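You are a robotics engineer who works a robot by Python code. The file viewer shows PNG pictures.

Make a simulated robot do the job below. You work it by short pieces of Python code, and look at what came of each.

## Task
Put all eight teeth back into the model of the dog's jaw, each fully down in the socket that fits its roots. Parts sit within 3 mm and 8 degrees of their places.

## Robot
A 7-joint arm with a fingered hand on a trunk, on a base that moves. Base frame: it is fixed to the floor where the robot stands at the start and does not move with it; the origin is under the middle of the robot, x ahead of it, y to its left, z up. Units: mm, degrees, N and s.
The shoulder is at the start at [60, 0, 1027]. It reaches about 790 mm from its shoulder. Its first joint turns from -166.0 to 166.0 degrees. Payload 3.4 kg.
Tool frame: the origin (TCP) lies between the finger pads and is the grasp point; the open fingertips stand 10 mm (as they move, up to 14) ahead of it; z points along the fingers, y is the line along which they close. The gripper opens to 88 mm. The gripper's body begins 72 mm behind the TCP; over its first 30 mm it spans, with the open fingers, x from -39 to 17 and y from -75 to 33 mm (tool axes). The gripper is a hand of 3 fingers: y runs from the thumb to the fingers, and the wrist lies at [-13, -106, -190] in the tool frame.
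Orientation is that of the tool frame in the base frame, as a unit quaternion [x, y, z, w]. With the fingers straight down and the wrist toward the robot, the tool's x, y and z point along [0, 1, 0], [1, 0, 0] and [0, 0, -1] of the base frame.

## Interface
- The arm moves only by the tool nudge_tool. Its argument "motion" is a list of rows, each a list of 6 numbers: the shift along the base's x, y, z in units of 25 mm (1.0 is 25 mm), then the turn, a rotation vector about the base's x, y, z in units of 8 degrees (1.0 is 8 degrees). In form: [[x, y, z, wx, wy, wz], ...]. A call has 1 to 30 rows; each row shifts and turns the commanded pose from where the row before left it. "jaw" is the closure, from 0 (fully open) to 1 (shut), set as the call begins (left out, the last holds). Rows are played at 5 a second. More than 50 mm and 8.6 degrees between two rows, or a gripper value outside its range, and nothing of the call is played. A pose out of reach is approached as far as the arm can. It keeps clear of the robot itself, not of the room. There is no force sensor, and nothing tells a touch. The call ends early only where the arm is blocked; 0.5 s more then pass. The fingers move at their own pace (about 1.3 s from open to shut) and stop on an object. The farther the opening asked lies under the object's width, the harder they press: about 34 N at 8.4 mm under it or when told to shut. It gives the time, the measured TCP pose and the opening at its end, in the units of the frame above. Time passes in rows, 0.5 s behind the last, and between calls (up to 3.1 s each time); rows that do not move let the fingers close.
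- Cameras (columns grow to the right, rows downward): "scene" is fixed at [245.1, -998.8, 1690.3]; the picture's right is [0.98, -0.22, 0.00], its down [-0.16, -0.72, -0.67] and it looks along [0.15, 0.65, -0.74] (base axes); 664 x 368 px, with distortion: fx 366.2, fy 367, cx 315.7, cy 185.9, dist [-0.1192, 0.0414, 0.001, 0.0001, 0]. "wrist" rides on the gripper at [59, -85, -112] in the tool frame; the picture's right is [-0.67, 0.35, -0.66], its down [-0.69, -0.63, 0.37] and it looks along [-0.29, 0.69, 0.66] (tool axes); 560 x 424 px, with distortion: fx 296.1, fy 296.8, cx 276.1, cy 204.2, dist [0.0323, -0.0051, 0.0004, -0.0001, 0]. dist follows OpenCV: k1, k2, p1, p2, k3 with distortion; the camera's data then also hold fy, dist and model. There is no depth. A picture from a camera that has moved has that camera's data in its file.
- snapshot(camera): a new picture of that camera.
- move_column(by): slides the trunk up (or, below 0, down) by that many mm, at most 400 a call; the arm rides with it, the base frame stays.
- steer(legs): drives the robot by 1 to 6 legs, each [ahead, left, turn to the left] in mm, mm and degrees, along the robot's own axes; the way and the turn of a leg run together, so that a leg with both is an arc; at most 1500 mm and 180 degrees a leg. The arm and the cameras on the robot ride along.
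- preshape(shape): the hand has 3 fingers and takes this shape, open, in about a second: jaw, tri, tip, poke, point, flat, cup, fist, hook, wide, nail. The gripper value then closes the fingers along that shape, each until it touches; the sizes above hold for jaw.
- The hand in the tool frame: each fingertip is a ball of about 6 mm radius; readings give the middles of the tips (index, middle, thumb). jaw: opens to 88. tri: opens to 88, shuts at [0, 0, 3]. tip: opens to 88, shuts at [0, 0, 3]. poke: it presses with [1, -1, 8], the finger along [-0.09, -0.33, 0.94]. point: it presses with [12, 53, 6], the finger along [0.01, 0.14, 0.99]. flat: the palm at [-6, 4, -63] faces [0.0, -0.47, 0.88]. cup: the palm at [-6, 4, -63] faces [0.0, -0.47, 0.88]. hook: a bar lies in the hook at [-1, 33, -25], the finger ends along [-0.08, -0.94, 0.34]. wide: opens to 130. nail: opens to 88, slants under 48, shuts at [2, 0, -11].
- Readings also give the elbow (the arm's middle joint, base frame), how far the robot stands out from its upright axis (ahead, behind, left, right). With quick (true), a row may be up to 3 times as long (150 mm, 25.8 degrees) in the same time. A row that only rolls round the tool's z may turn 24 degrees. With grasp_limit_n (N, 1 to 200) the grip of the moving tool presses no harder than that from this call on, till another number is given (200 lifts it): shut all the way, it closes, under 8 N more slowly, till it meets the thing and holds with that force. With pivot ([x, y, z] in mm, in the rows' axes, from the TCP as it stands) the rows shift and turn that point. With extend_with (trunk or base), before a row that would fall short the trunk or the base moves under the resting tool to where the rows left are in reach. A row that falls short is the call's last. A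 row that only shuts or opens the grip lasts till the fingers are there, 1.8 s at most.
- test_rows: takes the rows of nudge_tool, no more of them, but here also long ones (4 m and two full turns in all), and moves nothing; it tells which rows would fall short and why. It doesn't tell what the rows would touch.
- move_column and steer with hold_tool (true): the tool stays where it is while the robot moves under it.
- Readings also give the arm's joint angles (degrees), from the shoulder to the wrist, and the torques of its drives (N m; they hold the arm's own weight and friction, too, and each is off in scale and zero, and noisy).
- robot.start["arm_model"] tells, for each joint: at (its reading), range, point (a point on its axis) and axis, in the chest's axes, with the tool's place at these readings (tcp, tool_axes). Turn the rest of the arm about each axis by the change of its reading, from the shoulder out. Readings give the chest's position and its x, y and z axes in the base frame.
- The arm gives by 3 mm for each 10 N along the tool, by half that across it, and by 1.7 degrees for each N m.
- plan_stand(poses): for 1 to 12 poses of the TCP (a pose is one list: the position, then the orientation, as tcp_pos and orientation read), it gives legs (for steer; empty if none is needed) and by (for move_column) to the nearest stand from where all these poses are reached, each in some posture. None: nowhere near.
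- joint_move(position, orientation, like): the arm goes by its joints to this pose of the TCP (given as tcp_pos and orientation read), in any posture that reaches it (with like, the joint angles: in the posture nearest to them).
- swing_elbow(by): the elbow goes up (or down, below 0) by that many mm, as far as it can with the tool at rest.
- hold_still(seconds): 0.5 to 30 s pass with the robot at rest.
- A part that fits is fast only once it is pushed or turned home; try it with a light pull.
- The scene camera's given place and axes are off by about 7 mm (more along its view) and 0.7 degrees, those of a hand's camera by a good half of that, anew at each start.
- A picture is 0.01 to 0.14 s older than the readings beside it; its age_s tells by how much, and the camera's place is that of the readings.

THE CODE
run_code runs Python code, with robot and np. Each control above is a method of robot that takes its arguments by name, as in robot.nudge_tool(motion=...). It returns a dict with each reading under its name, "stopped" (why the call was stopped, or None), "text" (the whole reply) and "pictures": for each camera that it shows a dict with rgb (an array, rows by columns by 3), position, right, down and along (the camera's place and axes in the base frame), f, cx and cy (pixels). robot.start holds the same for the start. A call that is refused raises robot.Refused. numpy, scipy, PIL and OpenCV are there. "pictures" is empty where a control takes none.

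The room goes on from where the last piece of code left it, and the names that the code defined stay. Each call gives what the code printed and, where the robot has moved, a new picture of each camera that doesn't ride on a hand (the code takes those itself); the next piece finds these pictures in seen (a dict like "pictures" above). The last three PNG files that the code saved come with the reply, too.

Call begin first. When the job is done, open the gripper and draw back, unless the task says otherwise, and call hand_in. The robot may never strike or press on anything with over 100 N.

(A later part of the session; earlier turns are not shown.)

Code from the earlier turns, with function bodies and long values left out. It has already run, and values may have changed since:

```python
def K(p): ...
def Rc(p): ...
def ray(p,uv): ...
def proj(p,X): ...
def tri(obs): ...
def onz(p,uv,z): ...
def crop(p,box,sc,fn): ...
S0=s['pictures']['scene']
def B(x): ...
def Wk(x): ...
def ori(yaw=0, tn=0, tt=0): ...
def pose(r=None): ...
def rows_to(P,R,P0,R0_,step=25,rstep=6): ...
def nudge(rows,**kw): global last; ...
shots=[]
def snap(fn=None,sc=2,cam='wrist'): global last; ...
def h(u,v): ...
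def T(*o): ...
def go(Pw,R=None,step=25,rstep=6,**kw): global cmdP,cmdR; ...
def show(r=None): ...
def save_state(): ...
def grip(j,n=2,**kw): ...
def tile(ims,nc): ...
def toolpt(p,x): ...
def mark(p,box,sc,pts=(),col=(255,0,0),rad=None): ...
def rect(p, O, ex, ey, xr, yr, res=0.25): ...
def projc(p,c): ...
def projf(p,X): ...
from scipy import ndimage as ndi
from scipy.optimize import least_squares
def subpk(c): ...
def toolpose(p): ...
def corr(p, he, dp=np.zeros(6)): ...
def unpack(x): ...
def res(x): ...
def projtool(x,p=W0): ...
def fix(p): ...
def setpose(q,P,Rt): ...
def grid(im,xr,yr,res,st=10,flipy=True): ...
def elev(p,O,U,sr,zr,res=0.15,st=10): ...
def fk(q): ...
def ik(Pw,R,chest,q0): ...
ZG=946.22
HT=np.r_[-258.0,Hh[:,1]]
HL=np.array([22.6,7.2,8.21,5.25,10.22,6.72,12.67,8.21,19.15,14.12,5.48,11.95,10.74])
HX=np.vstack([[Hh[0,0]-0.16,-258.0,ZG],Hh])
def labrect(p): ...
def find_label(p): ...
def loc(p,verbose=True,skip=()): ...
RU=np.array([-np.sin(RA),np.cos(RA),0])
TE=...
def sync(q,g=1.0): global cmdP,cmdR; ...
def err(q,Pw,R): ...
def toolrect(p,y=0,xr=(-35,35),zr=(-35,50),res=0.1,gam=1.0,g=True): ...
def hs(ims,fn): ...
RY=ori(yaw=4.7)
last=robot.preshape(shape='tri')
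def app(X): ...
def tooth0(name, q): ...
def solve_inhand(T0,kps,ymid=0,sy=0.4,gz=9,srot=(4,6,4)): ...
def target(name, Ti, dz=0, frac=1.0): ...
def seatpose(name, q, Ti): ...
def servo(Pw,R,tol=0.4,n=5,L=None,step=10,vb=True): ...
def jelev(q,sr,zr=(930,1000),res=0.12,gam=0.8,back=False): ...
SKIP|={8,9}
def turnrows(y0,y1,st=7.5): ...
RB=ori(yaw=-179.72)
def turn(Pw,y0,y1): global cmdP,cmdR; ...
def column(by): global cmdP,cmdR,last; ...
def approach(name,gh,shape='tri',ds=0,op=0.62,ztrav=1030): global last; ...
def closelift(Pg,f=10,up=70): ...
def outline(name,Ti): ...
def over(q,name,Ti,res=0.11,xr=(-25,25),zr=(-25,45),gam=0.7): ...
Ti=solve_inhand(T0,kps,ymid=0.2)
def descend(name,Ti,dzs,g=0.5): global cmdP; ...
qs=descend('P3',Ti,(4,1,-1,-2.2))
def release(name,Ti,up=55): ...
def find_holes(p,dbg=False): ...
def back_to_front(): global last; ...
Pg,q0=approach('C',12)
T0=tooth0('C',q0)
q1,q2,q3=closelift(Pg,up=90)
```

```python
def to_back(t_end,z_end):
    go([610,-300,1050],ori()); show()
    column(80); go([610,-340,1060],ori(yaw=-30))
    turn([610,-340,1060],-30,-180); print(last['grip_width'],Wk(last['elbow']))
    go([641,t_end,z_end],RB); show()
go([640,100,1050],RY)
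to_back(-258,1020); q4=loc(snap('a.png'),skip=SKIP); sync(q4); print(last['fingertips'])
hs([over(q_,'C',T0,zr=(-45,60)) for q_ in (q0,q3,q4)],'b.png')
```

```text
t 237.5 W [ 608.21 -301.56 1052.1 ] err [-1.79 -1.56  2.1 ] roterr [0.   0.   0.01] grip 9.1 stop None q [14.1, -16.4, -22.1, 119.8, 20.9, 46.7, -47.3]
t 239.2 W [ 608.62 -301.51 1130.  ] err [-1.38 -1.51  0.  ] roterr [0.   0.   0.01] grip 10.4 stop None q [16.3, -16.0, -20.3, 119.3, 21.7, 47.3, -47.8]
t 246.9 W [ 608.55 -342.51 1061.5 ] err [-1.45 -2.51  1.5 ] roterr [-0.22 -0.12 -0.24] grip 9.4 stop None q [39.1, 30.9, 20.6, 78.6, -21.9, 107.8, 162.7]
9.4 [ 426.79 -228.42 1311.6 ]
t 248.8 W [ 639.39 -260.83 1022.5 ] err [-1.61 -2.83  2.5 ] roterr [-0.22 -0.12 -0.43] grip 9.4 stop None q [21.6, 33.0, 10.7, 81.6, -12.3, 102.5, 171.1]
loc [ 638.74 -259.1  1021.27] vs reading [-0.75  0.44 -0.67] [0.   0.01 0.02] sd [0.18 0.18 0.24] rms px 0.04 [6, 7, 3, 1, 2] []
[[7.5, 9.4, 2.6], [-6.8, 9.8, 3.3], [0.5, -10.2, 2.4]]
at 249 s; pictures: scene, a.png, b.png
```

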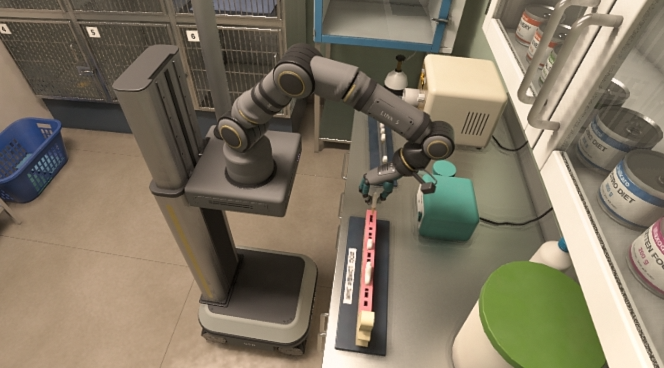

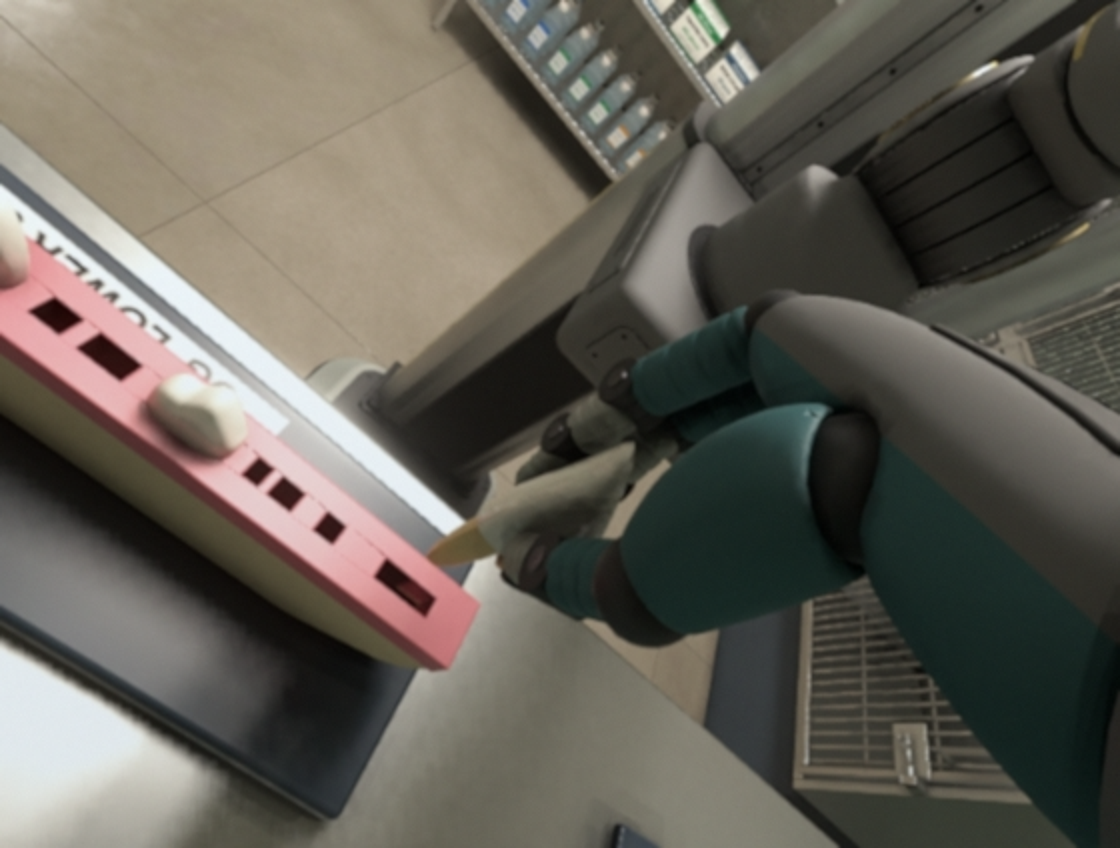

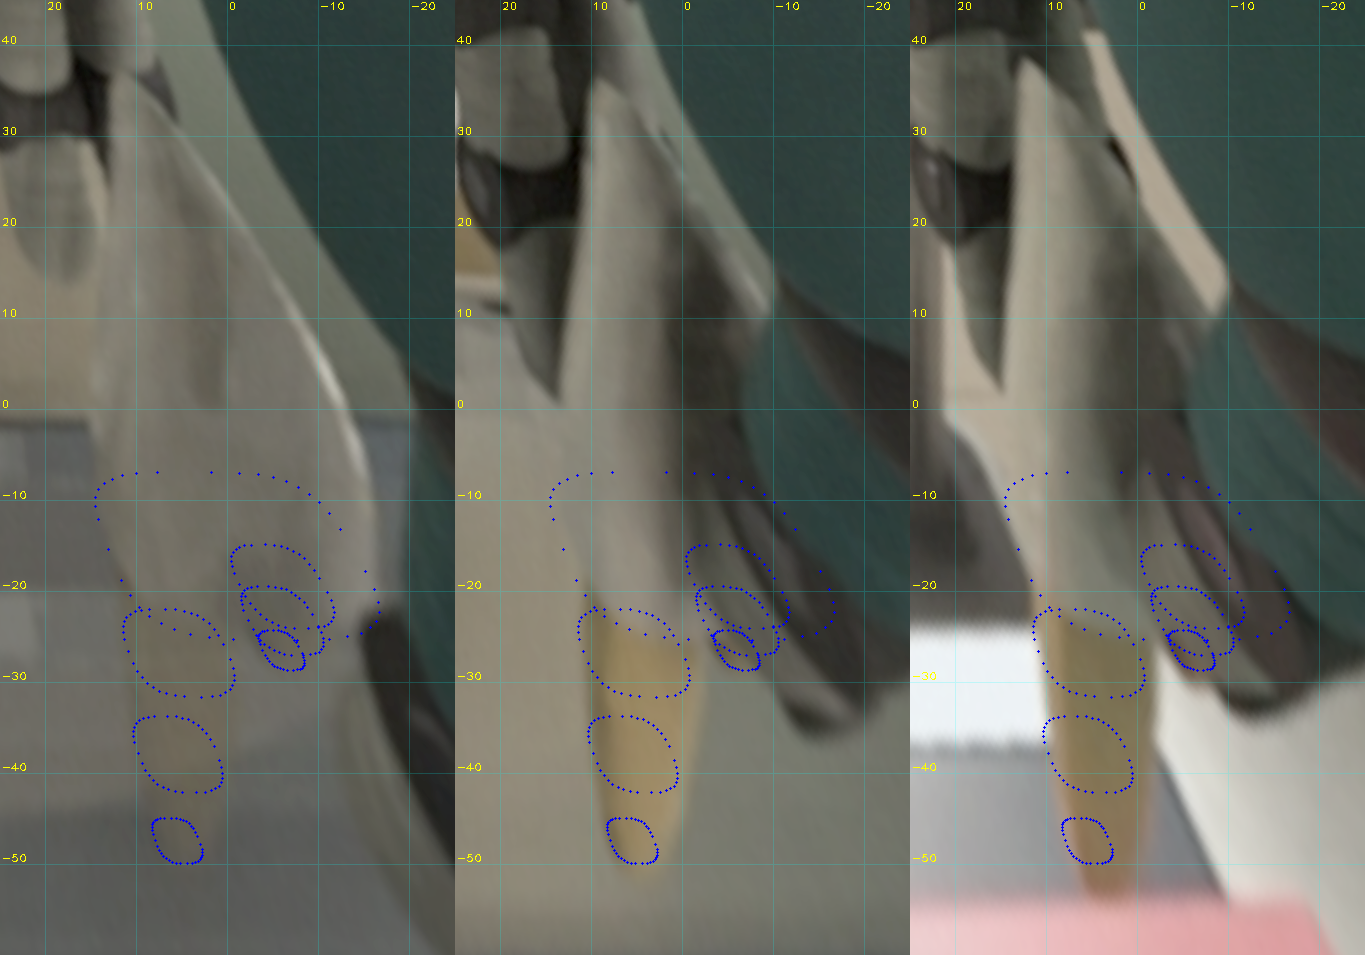

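```python
HX[0,1]=-257.7
kps=[([11,0,51],(1,1.5),(.5,.5)),([5.8,0,-32],(-1.6,-3),(.4,.6)),([13,0,12],(.2,0),(.3,99)),([4,6,0],(0,-.3),(99,.7))]
Ti=solve_inhand(T0,kps,ymid=0,gz=12)
q=servo(*target('C',Ti,38),n=2); qa=q
q=servo(*target('C',Ti,34),tol=0.6,n=3); qb=q; print(seatpose('C',q,Ti),last['grip_width']); show()
hs([over(q_,'C',Ti,zr=(-45,65)) for q_ in (q4,qa,qb)],'b.png')
```

```text
shift [-0.17  0.18  0.1 ] rot [ 2.35 -0.37  0.93] sd [0.49 0.38 0.78 0.43 0.5  3.46] res [ 0.44 -0.03  0.31  0.01 -0.49  0.   -0.    0.05 -0.08 -0.06  0.05  0.59 -0.06  0.23]
  servo [-0.43  0.3   0.82] [0.26 0.27 0.03]
  servo [-0.59  0.4  -0.69] [-0.3   0.13  0.03]
  servo [ 0.41 -0.17  0.95] [-0.28  0.1   0.03]
(array([[ 0.33, -0.39, 34.98],
       [ 0.36, -0.29, 34.93]]), array([-0.28,  0.1 ,  0.03])) 9.4
t 251.1 W [ 643.03 -260.81  997.1 ] err [ 2.24 -2.75  1.64] roterr [-0.32  0.09 -0.03] grip 9.4 stop None q [16.1, 37.0, 4.3, 80.5, -11.2, 101.3, 169.1]
at 251 s; pictures: scene, b.png
```

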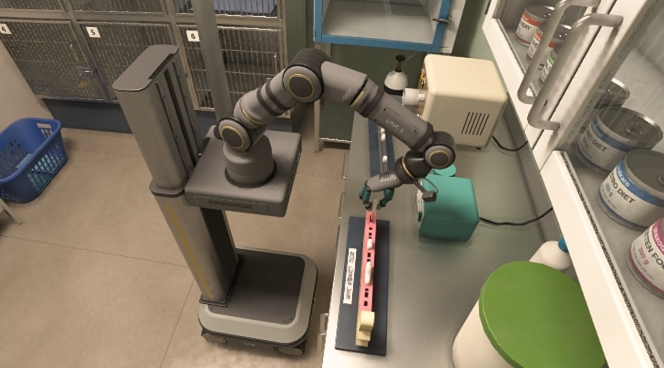

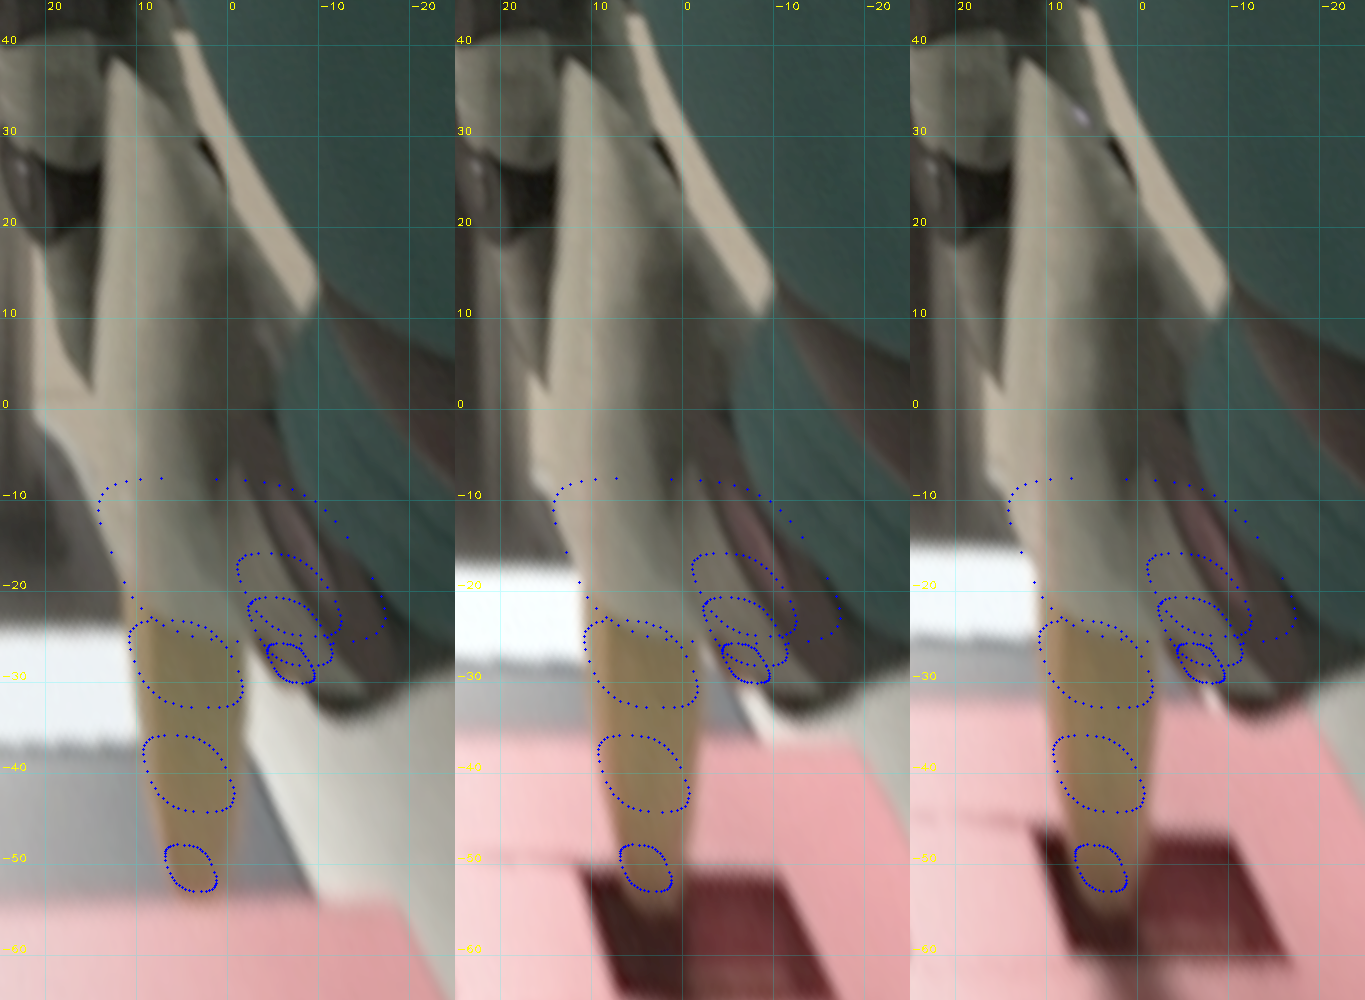

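```python
qs=descend('C',Ti,(30,26,21,15))
hs([over(q_,'C',Ti,zr=(-45,65)) for q_ in qs],'b.png')
```

```text
30 [-0.38  0.22  1.19] [-0.28  0.11  0.01] 9.4 [-10.93, 0.15, -4.17, -0.13, 0.42]
26 [0.57 0.01 0.4 ] [-0.24  0.16  0.02] 9.4 [-10.57, 0.11, -4.5, -0.17, 0.38]
21 [ 0.64 -0.54  0.79] [-0.24  0.12  0.01] 9.4 [-10.37, 0.09, -4.23, -0.15, 0.4]
15 [0.57 0.05 0.12] [-0.27  0.09  0.06] 9.4 [-10.34, 0.05, -4.26, -0.14, 0.35]
at 255 s; pictures: scene, b.png
```

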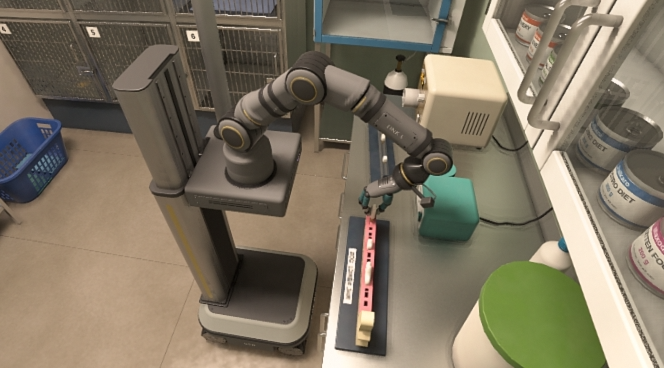

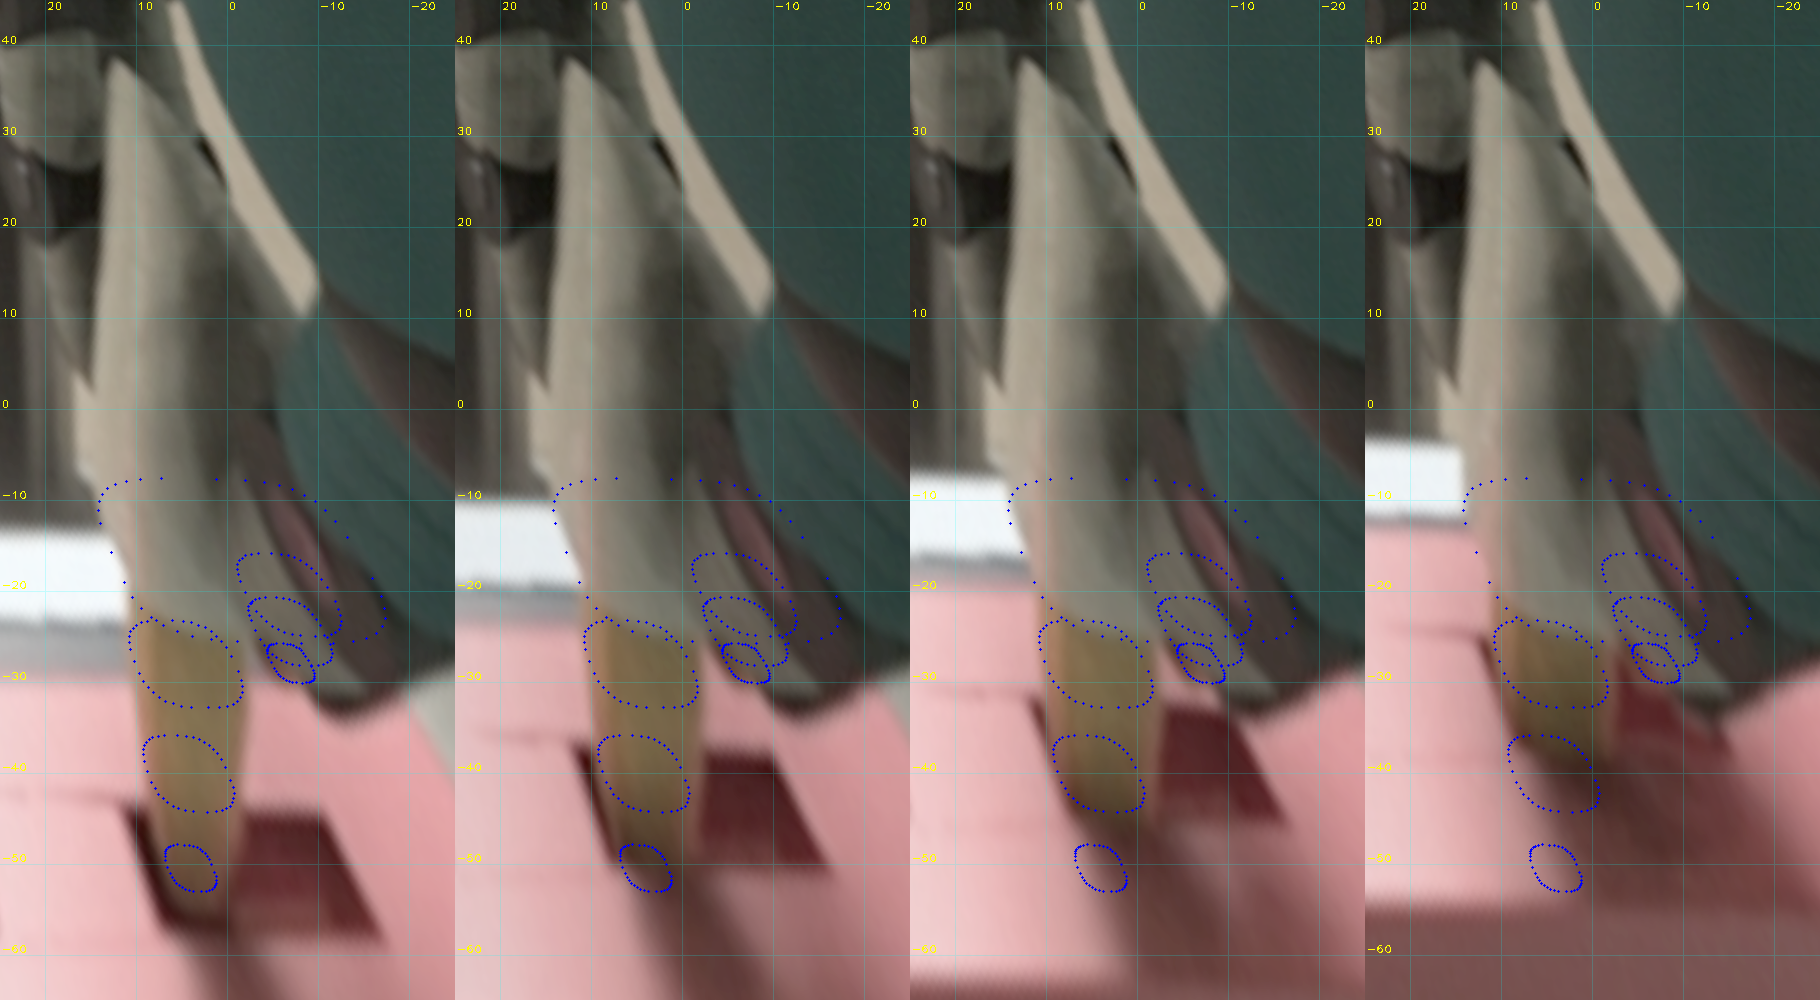

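```python
qs=descend('C',Ti,(11,7,3,0,-2))
hs([over(q_,'C',Ti,zr=(-45,50),res=0.14) for q_ in qs],'b.png')
```

```text
11 [0.25 0.42 0.18] [-0.29  0.17  0.04] 9.4 [-10.31, 0.12, -4.8, -0.14, 0.38]
7 [0.16 0.03 0.29] [-0.31  0.21  0.07] 9.5 [-10.52, -0.07, -4.79, -0.18, 0.29]
3 [0.05 0.31 0.52] [-0.26  0.11  0.03] 9.5 [-10.5, 0.03, -4.02, -0.13, 0.32]
0 [-0.13  0.08  0.07] [-0.34  0.16  0.07] 9.5 [-10.6, 0.11, -4.26, -0.11, 0.35]
-2 [-0.11 -0.33  0.83] [-0.28  0.11  0.06] 9.5 [-10.59, -0.17, -4.67, -0.18, 0.34]
at 258 s; pictures: scene, b.png
```

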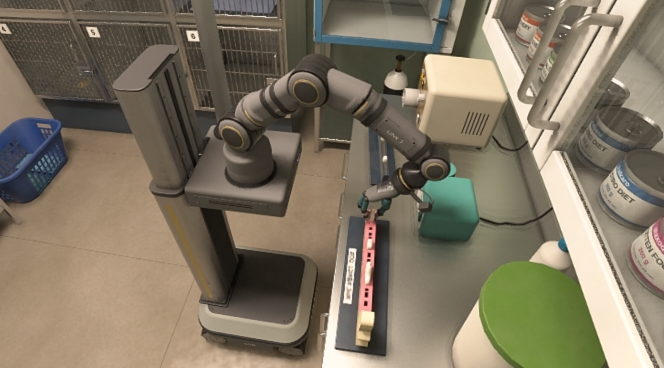

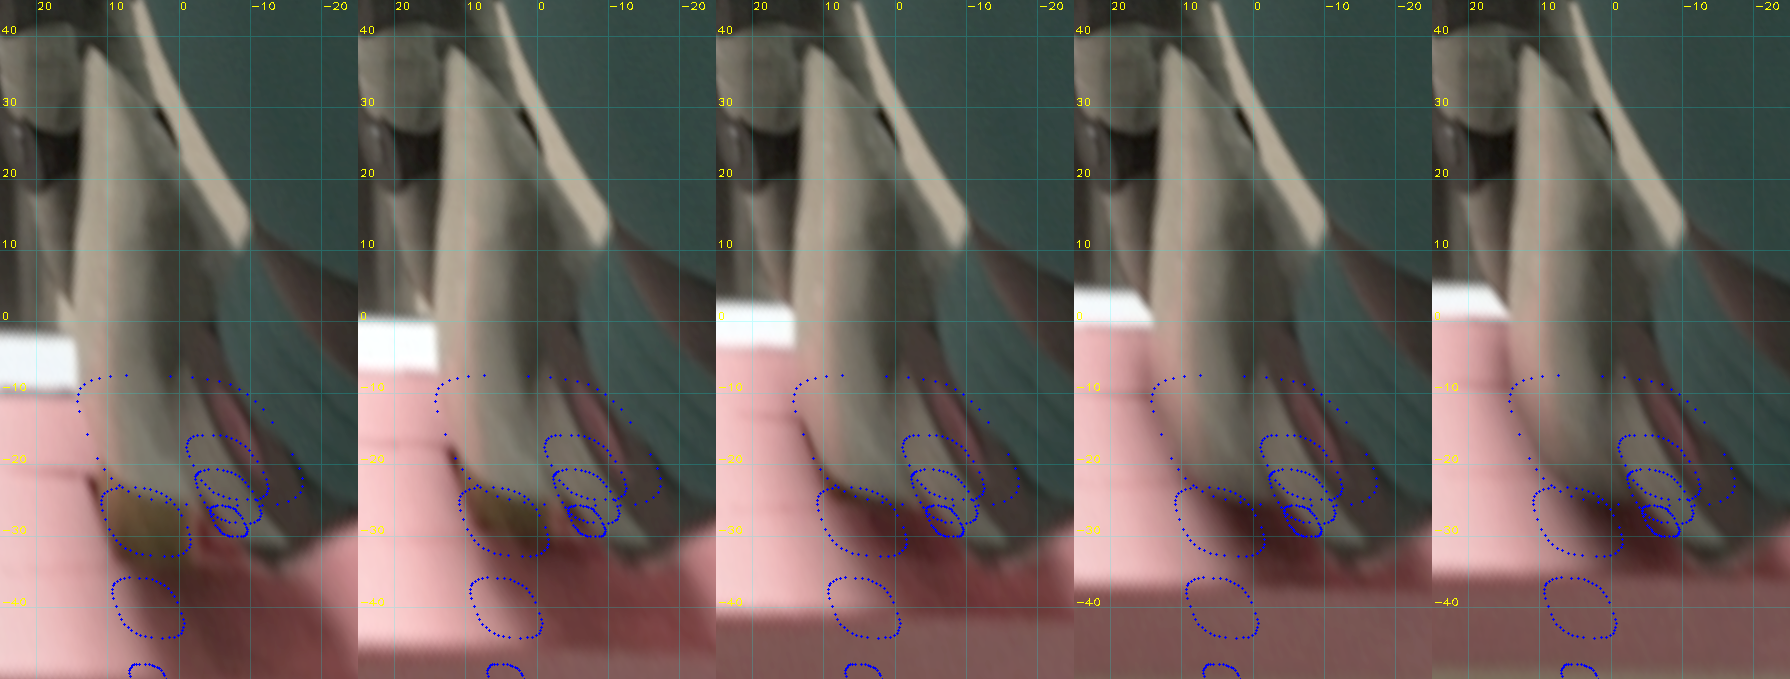

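```python
qs=descend('C',Ti,(-3.5,))
release('C',Ti,up=75)
hs([over(q_,'C',Ti,zr=(-45,50),res=0.14) for q_ in qs],'b.png')
```

```text
-3.5 [-0.17 -0.4   1.56] [-0.28  0.09  0.05] 9.5 [-9.69, 0.16, -3.7, 0.07, 0.19]
loc [ 641.   -258.57 1034.06] vs reading [-1.71  0.02  0.47] [-0.02  0.01  0.  ] sd [0.22 0.2  0.26] rms px 0.03 [6, 7, 3, 1] []
at 265 s; pictures: scene, a.png, c.png, b.png
```

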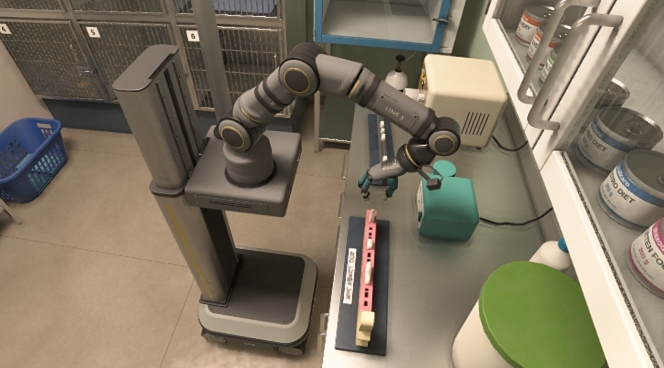

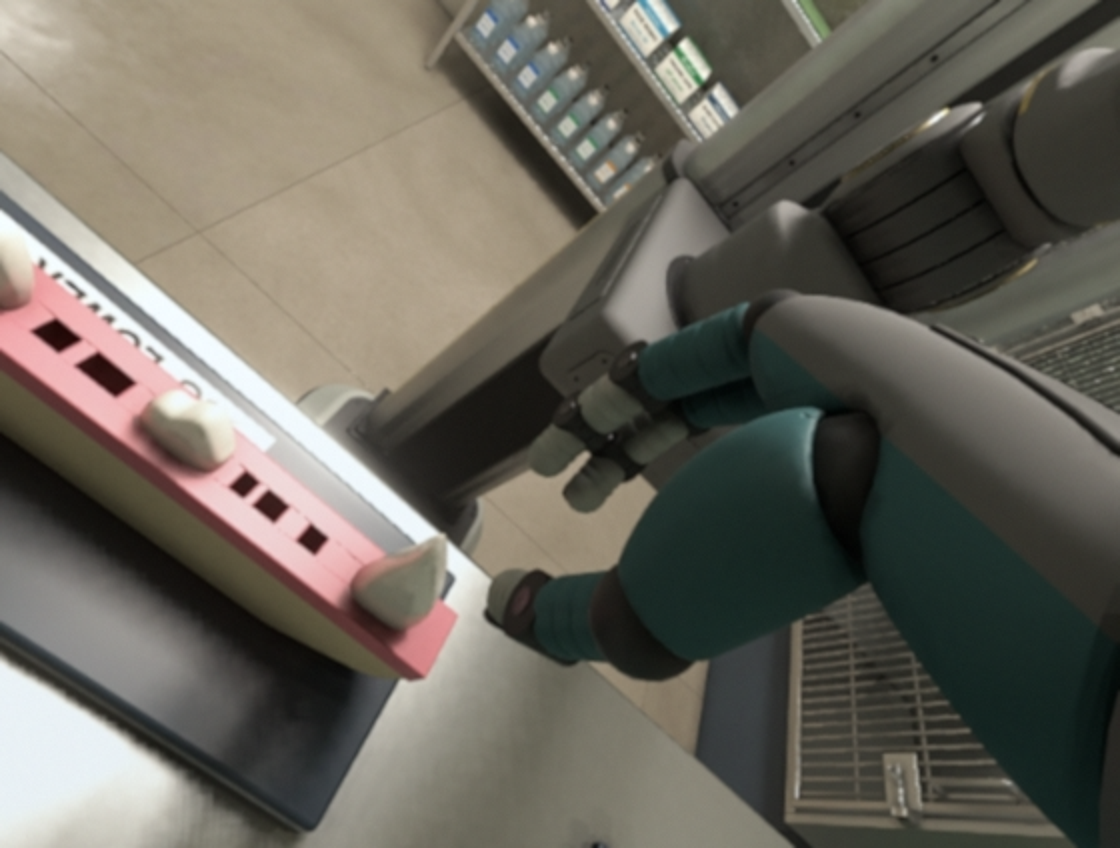

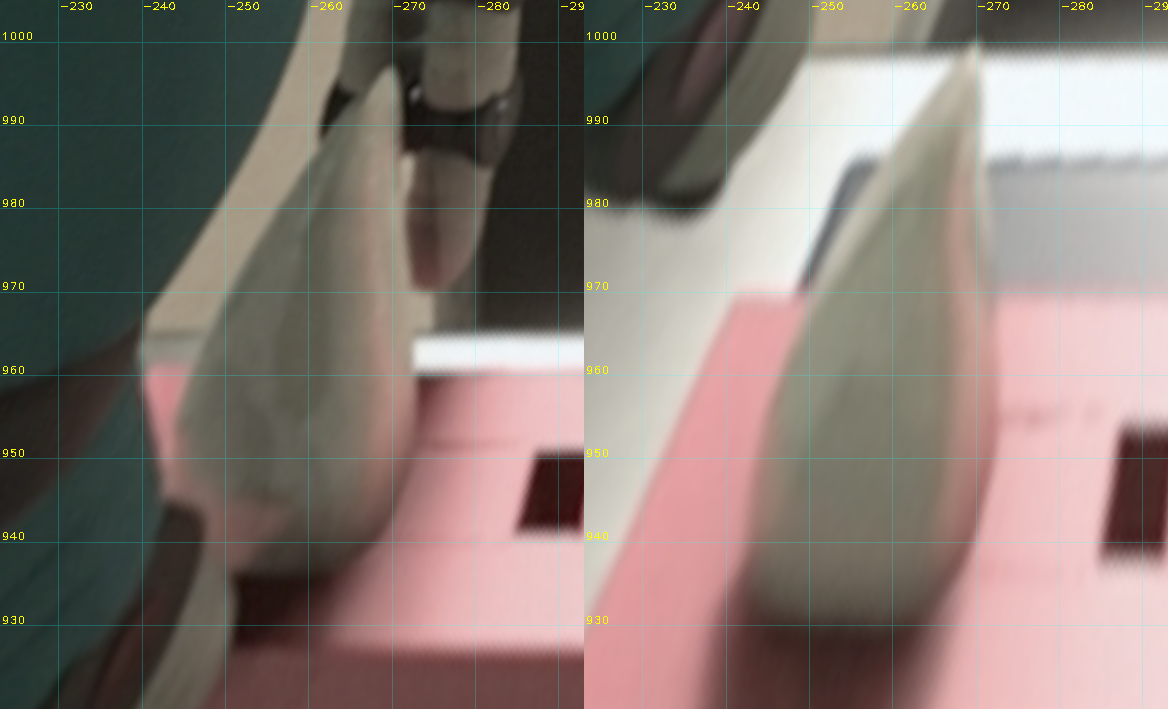

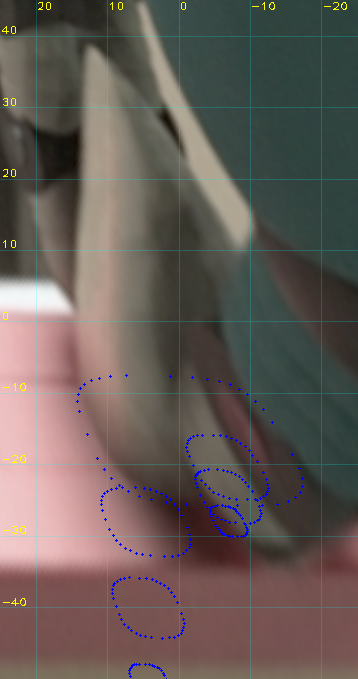

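```python
go([641,-258,1060],RB)
back_to_front()
pts=np.array([Wk(onz(S0,uv,1111)) for uv in [(481,300),(489,277),(507,265),(535,262),(560,270),(487,328),(505,352)]]); print(pts)
s_=least_squares(lambda x:np.hypot(pts[:,0]-x[0],pts[:,1]-x[1])-x[2],[900,-560,100]); print(s_.x)
last=robot.steer(legs=[[0,-80,0]]); cmdP,cmdR=pose(); print(Wk(last['chest position']),last['robot x, y, heading']); show()
q=loc(snap(),True,SKIP); sync(q)
```

```text
t 271.3 W [ 610.1  -339.88 1060.9 ] err [0.1  0.12 0.9 ] roterr [-0.56  0.37 -0.08] grip 27.0 stop None q [24.2, -9.1, -0.4, 127.7, -37.5, 36.2, 61.3]
t 274.1 W [ 611.72 -339.35 1050.4 ] err [1.72 0.65 0.4 ] roterr [-0.36  0.31  0.05] grip 27.1 stop None q [18.0, -15.9, -12.0, 120.1, -14.9, 39.8, 17.9]
t 277.3 W [ 612.46 -251.11 1050.  ] err [ 2.46 -1.11  0.  ] roterr [-0.41  0.01  0.01] grip 27.1 stop None q [24.3, -21.3, -4.9, 125.1, 21.4, 44.9, -40.4]
[ 235.78 -116.2  1283.  ]
[[ 830.71 -542.69 1111.  ]
 [ 851.44 -495.98 1111.  ]
 [ 889.51 -466.61 1111.  ]
 [ 945.23 -453.36 1111.  ]
 [ 989.82 -464.93 1111.  ]
 [ 834.33 -591.52 1111.  ]
 [ 858.05 -627.72 1111.  ]]
[ 937.57 -559.42  106.7 ]
[ 230.92 -216.23 1026.  ] [138.6, -288.1, -20.6]
t 278.4 W [ 612.22 -328.76 1051.1 ] err [0. 0. 0.] roterr [0. 0. 0.] grip 27.1 stop None q [24.3, -21.3, -5.0, 125.1, 21.4, 44.9, -40.3]
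loc [ 612.35 -328.61 1050.62] vs reading [0.04 0.3  0.37] [ 0.03 -0.04 -0.02] sd [0.25 0.11 0.25] rms px 0.05 [12, 11, 6, 1, 2, 3] [0, 1, 2, 3, 4, 5]
at 278 s; pictures: scene
```

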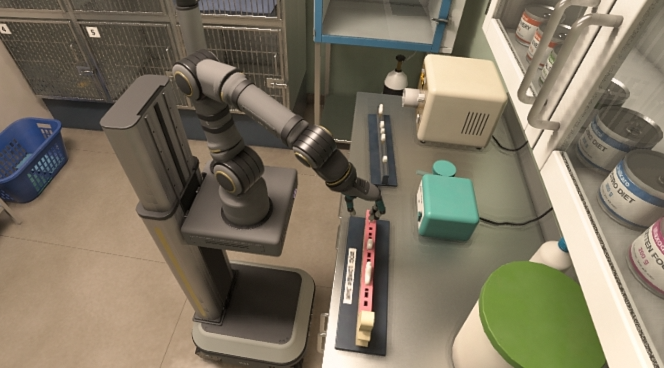

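```python
go([620,-150,1050],ori())
Pg,q0=approach('M2',8.5); T0=tooth0('M2',q0); print(T0[0])
hs([over(q0,'M2',T0)],'b.png')
```

```text
(array([ 2.91,  0.57, 25.97]), array([ 0.21,  0.13, -0.1 ]))
(array([ 0.08,  0.17, 10.12]), array([ 0.21,  0.12, -0.09]))
(array([ 0.22, -0.13, -1.32]), array([-0.43, -0.02,  0.36])) [[8.2, 22.8, 4.0], [-7.5, 23.1, 4.2], [0.6, -23.0, 2.9]]
t 289.3 W [659.18 148.85 937.3 ] err [ 0.11  0.15 -1.4 ] roterr [-0.41 -0.01  0.4 ] grip 32.6 stop None q [81.9, -42.6, 116.3, 92.9, 18.5, 37.5, 34.7]
[ 0.22 -0.21  9.88]
at 289 s; pictures: scene, b.png
```

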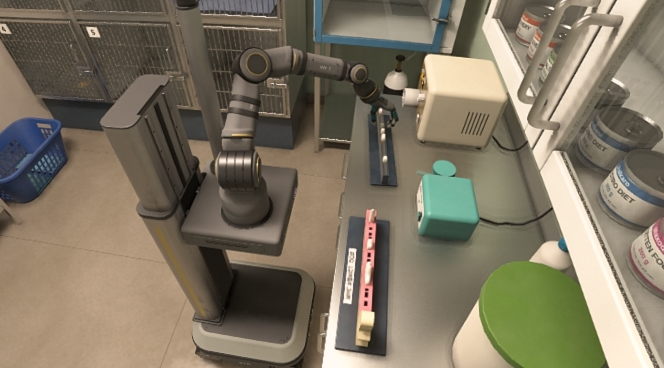

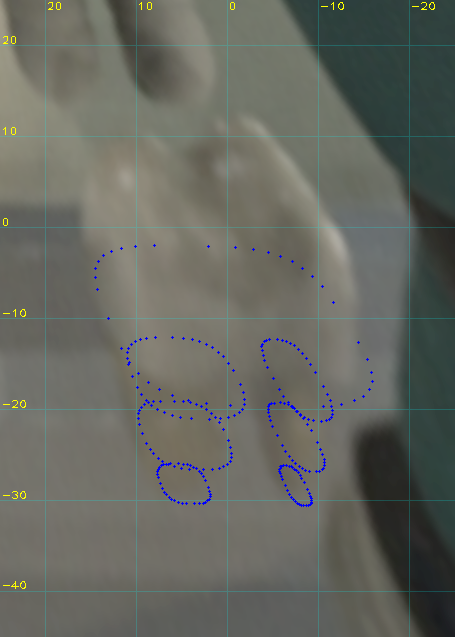

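```python
TE['M2']['s']+=1.0; TE['M2']['roots']=[(a+1.0,b,c) for a,b,c in TE['M2']['roots']]
Pg=Pg+RU*1.0
sync(q0,0.8); go(Pg,RY); q0=fix(snap()); print(err(q0,Pg,RY)); T0=tooth0('M2',q0); print(T0[0])
q1,q2,q3=closelift(Pg)
hs([over(q_,'M2',T0) for q_ in (q0,q1,q2,q3)],'b.png')
```

```text
(array([-1.04,  0.31,  0.41]), array([-0.01,  0.14, -0.11]))
[-0.39  1.04 11.61]
10.2 [[6.8, 10.0, 3.0], [-6.5, 11.3, 3.4], [0.7, -9.3, 2.1]]
10.3 [[6.8, 10.0, 3.0], [-6.5, 11.3, 3.4], [0.7, -9.3, 2.1]]
9.8 [[6.8, 10.0, 3.0], [-6.5, 11.3, 3.4], [0.7, -9.3, 2.1]]
at 296 s; pictures: scene, b.png
```

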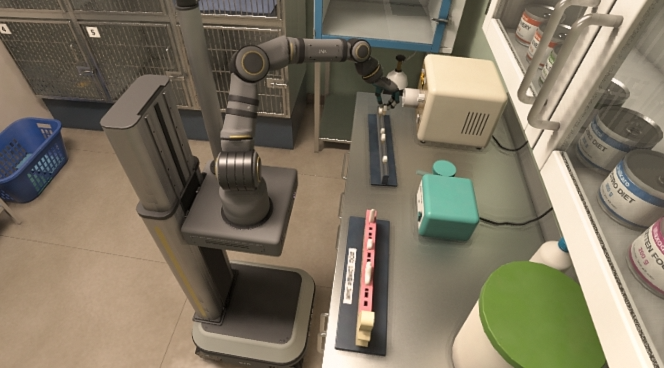

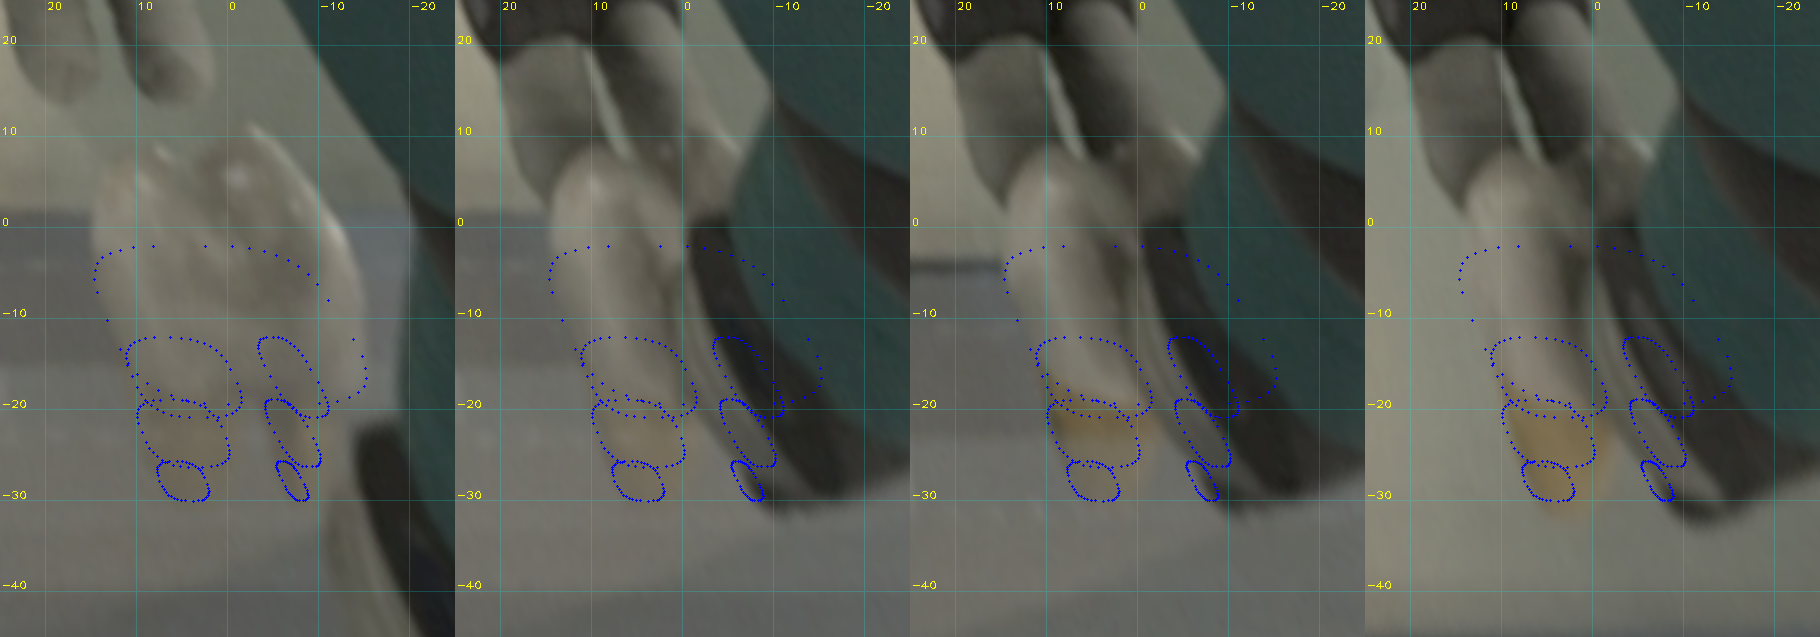

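```python
go([640,100,1050],RY); go([610,-380,1050],ori()); show(); print(Wk(last['elbow']))
column(80); go([610,-400,1060],ori(yaw=-30)); show()
rows=turnrows(-30,-180)+rows_to(B([641,-464,1020]),cmdR,cmdP,cmdR)+[[0,0,-1.25,0,0,0]]*2
r=robot.test_rows(motion=[[float(v) for v in x] for x in rows]); print(r['text'])
```

```text
t 302.1 W [ 609.41 -380.69 1050.6 ] err [-0.59 -0.69  0.6 ] roterr [ 0.15 -0.38  0.1 ] grip 9.7 stop None q [17.4, -16.3, -19.7, 120.1, 22.6, 46.9, -48.9]
[ 248.27 -217.54 1285.9 ]
t 303.8 W [ 608.78 -378.79 1129.5 ] err [-1.22  1.21 -0.5 ] roterr [ 0.06 -0.32  0.17] grip 9.6 stop None q [20.1, -16.2, -17.3, 120.4, 23.7, 47.0, -49.7]
t 305.6 W [ 610.82 -400.09 1060.4 ] err [ 0.82 -0.09  0.4 ] roterr [ 0.21 -0.42  0.25] grip 7.9 stop None q [33.3, -14.1, -0.2, 132.5, 5.7, 24.5, -7.6]
every row is in reach
fingertips at the last pose, as now bent (base frame): [[416.0, -667.0, 955.0], [421.0, -652.0, 955.0], [436.0, -667.0, 956.0]]
at 306 s; pictures: scene
```

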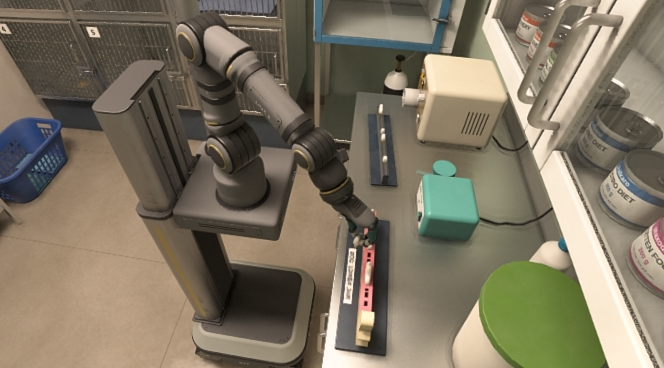

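```python
turn([610,-400,1060],-30,-180); print(last['grip_width'])
go([641,-464,1040],RB); go([641,-464,1005],RB,step=12); show(); q4=loc(snap('a.png'),skip=SKIP); sync(q4); print(last['fingertips'])
hs([over(q_,'M2',T0) for q_ in (q0,q3,q4)],'b.png')
```

```text
t 312.1 W [ 610.32 -400.18 1060.2 ] err [ 0.32 -0.18  0.2 ] roterr [-0.32 -0.06  0.1 ] grip 7.3 stop None q [38.9, 29.0, 22.8, 82.2, -20.8, 107.0, 165.5]
7.3
t 314.4 W [ 639.38 -464.31 1005.6 ] err [-1.62 -0.31  0.6 ] roterr [-0.09  0.06 -0.18] grip 7.5 stop None q [36.3, 44.7, 14.4, 66.1, -24.3, 104.9, 158.7]
loc [ 637.89 -463.32 1005.38] vs reading [-1.54  0.21 -0.36] [-0.05  0.01 -0.04] sd [0.19 0.13 0.33] rms px 0.14 [12, 10, 11, 6, 7] []
[[8.4, 9.5, 3.1], [-7.6, 9.9, 2.5], [-0.9, -10.2, 3.2]]
at 314 s; pictures: scene, a.png, b.png
```

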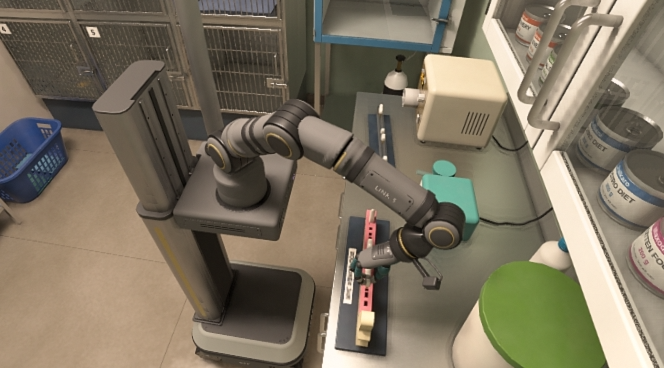

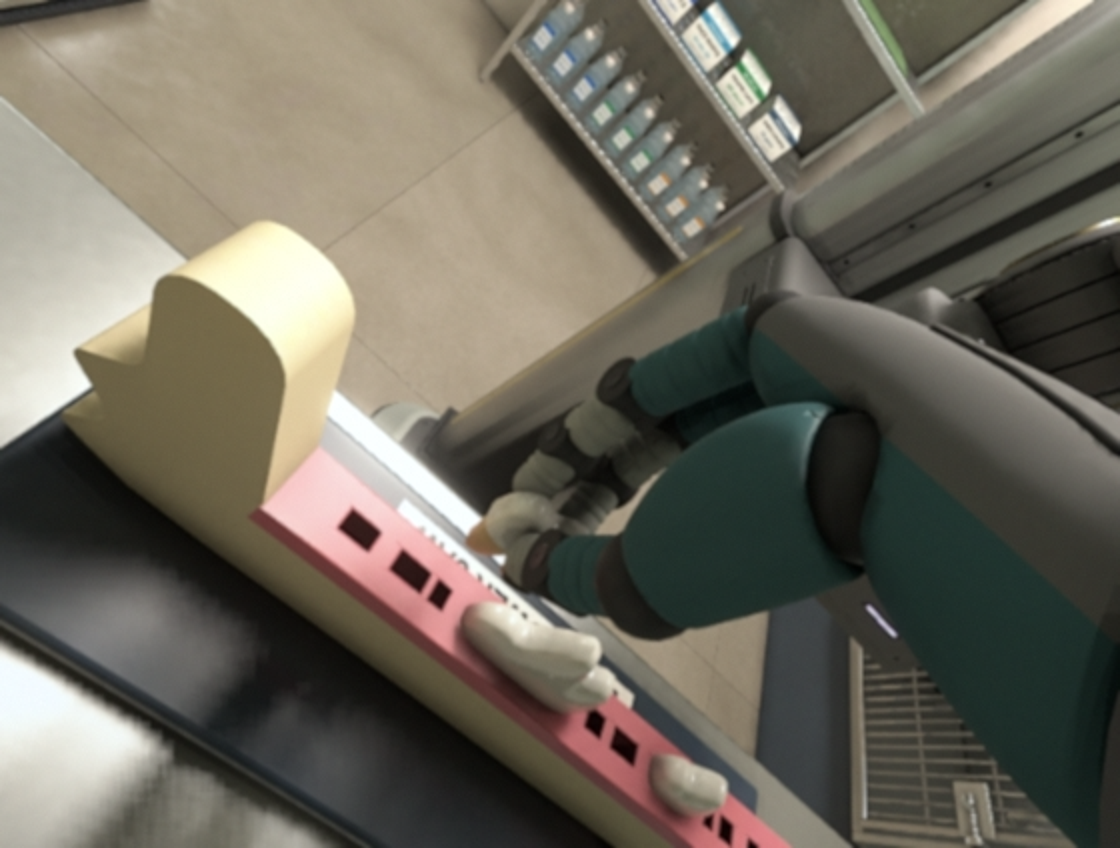

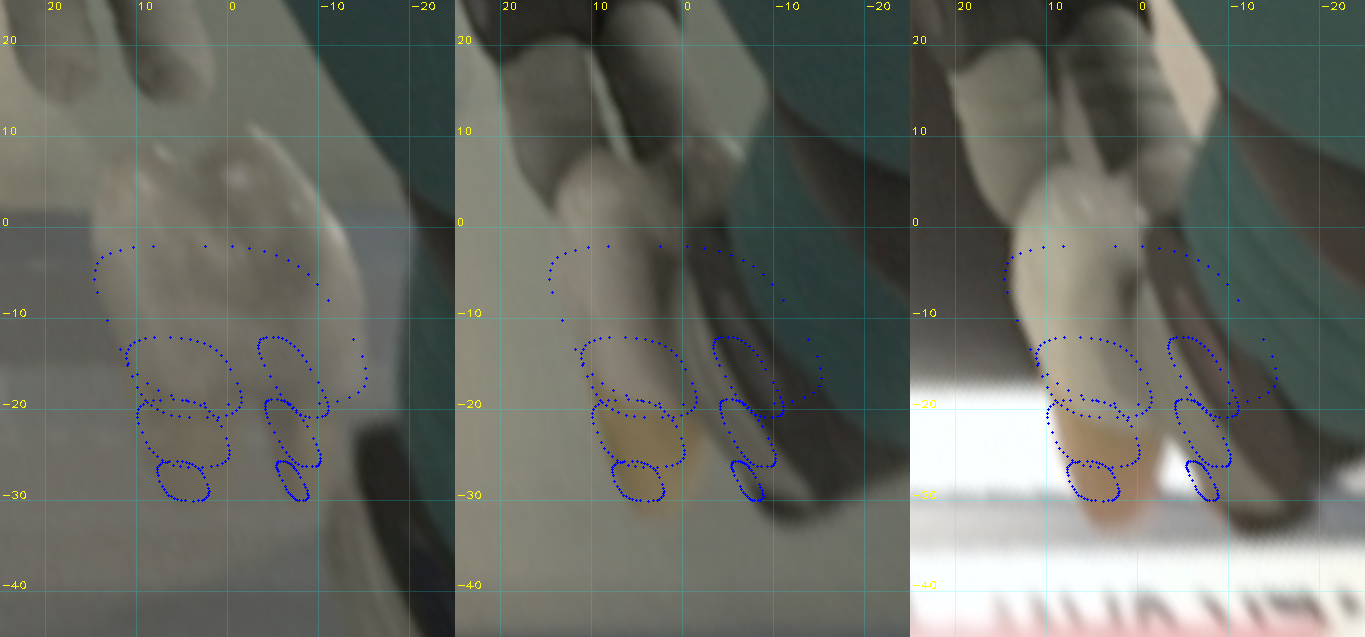

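```python
kps=[([6,0,16],(-1,-2),(.6,.5)),([4.6,0,-18],(-1.4,-2.4),(.4,.6)),([13,0,6],(-1.0,0),(.3,99)),([3,6,0],(0,-2.2),(99,.5))]
Ti=solve_inhand(T0,kps,ymid=-0.25,gz=8.5,srot=(4,3,3))
SK0=set(SKIP); SKIP.add(7)
q=servo(*target('M2',Ti,25),n=2); qa=q
q=servo(*target('M2',Ti,20.5),tol=0.6,n=3); qb=q; print(seatpose('M2',q,Ti),last['grip_width']); show(); loc(shots[-1],True,SKIP)
hs([over(q_,'M2',Ti) for q_ in (q4,qa,qb)],'b.png')
```

```text
shift [-0.22 -1.27  0.2 ] rot [-0.02 -0.66 -0.29] sd [0.46 0.38 0.68 0.8  1.09 2.65] res [ 0.03  0.26  0.04  0.11 -0.04 -0.02 -0.01 -0.3   0.01 -0.07  0.1  -0.   -0.22 -0.1 ]
  servo [ 0.26  0.08 -0.71] [-0.12  0.05  0.24]
  servo [-0.57  0.36 -0.81] [-0.12  0.17  0.2 ]
  servo [ 0.43 -0.38 -0.19] [-0.13  0.06  0.22]
(array([[ 0.41, -0.44, 20.32],
       [ 0.36, -0.44, 20.29]]), array([-0.13,  0.06,  0.22])) 6.9
t 316.6 W [ 642.39 -465.71  978.9 ] err [ 0.94 -0.91  0.38] roterr [-0.13  0.01  0.23] grip 6.9 stop None q [35.6, 47.4, 13.5, 66.6, -24.5, 101.6, 159.9]
loc [ 641.87 -465.18  978.33] vs reading [-0.88  0.36 -0.31] [-0.02  0.   -0.02] sd [0.16 0.13 0.28] rms px 0.01 [12, 6] []
at 317 s; pictures: scene, b.png
```

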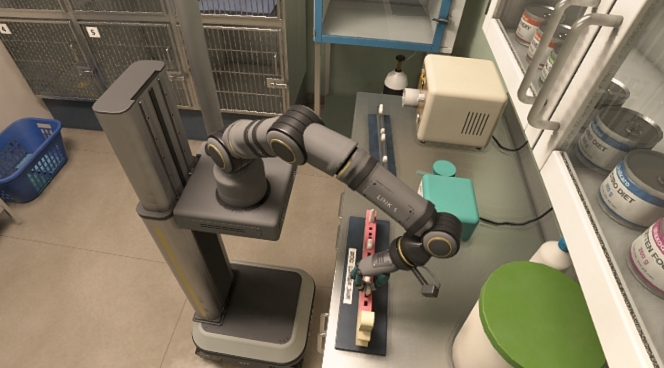

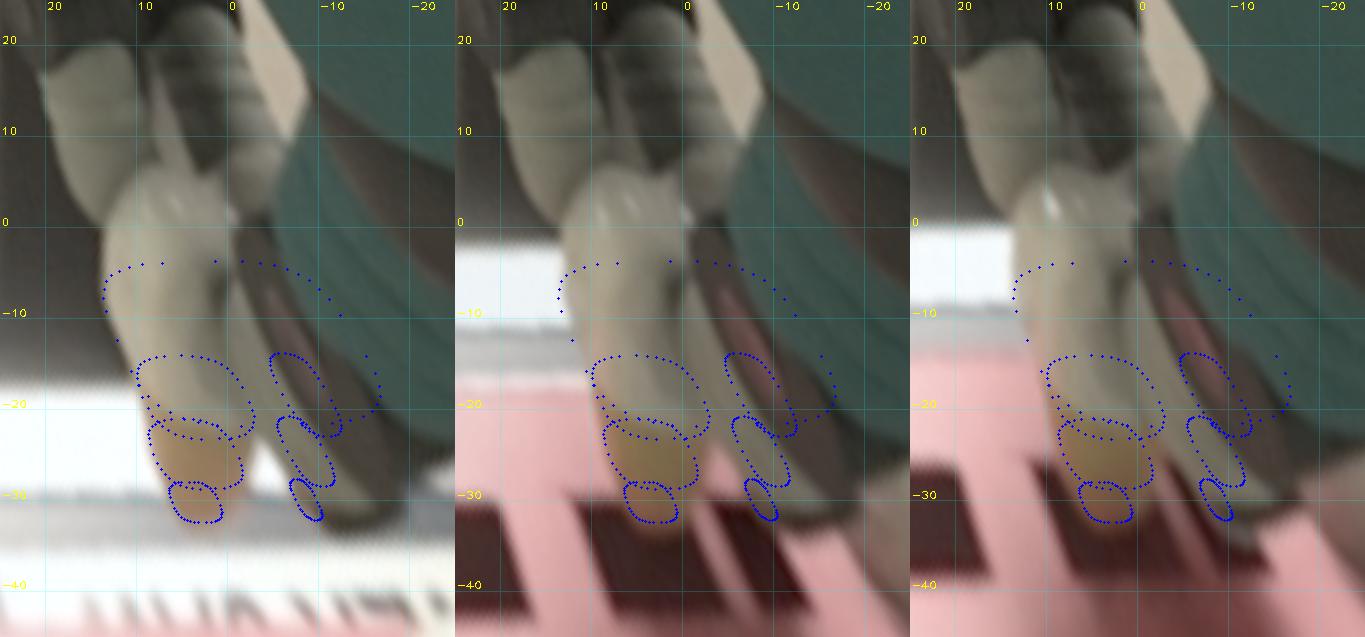

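```python
qs=descend('M2',Ti,(17,14,10,6))
hs([over(q_,'M2',Ti) for q_ in qs],'b.png')
```

```text
17 [ 0.45 -0.54  1.22] [-0.14  0.05  0.21] 6.6 [-11.38, 0.55, -4.34, -0.23, 0.32]
14 [0.27 0.53 0.33] [-0.16  0.06  0.22] 6.6 [-11.67, 0.61, -4.78, -0.23, 0.33]
10 [0.08 0.38 0.67] [-0.12  0.08  0.21] 6.2 [-11.47, 0.54, -4.34, -0.21, 0.32]
6 [-0.1  -0.18  0.76] [-0.06  0.12  0.2 ] 6.2 [-11.35, 0.59, -4.37, -0.24, 0.3]
at 320 s; pictures: scene, b.png
```

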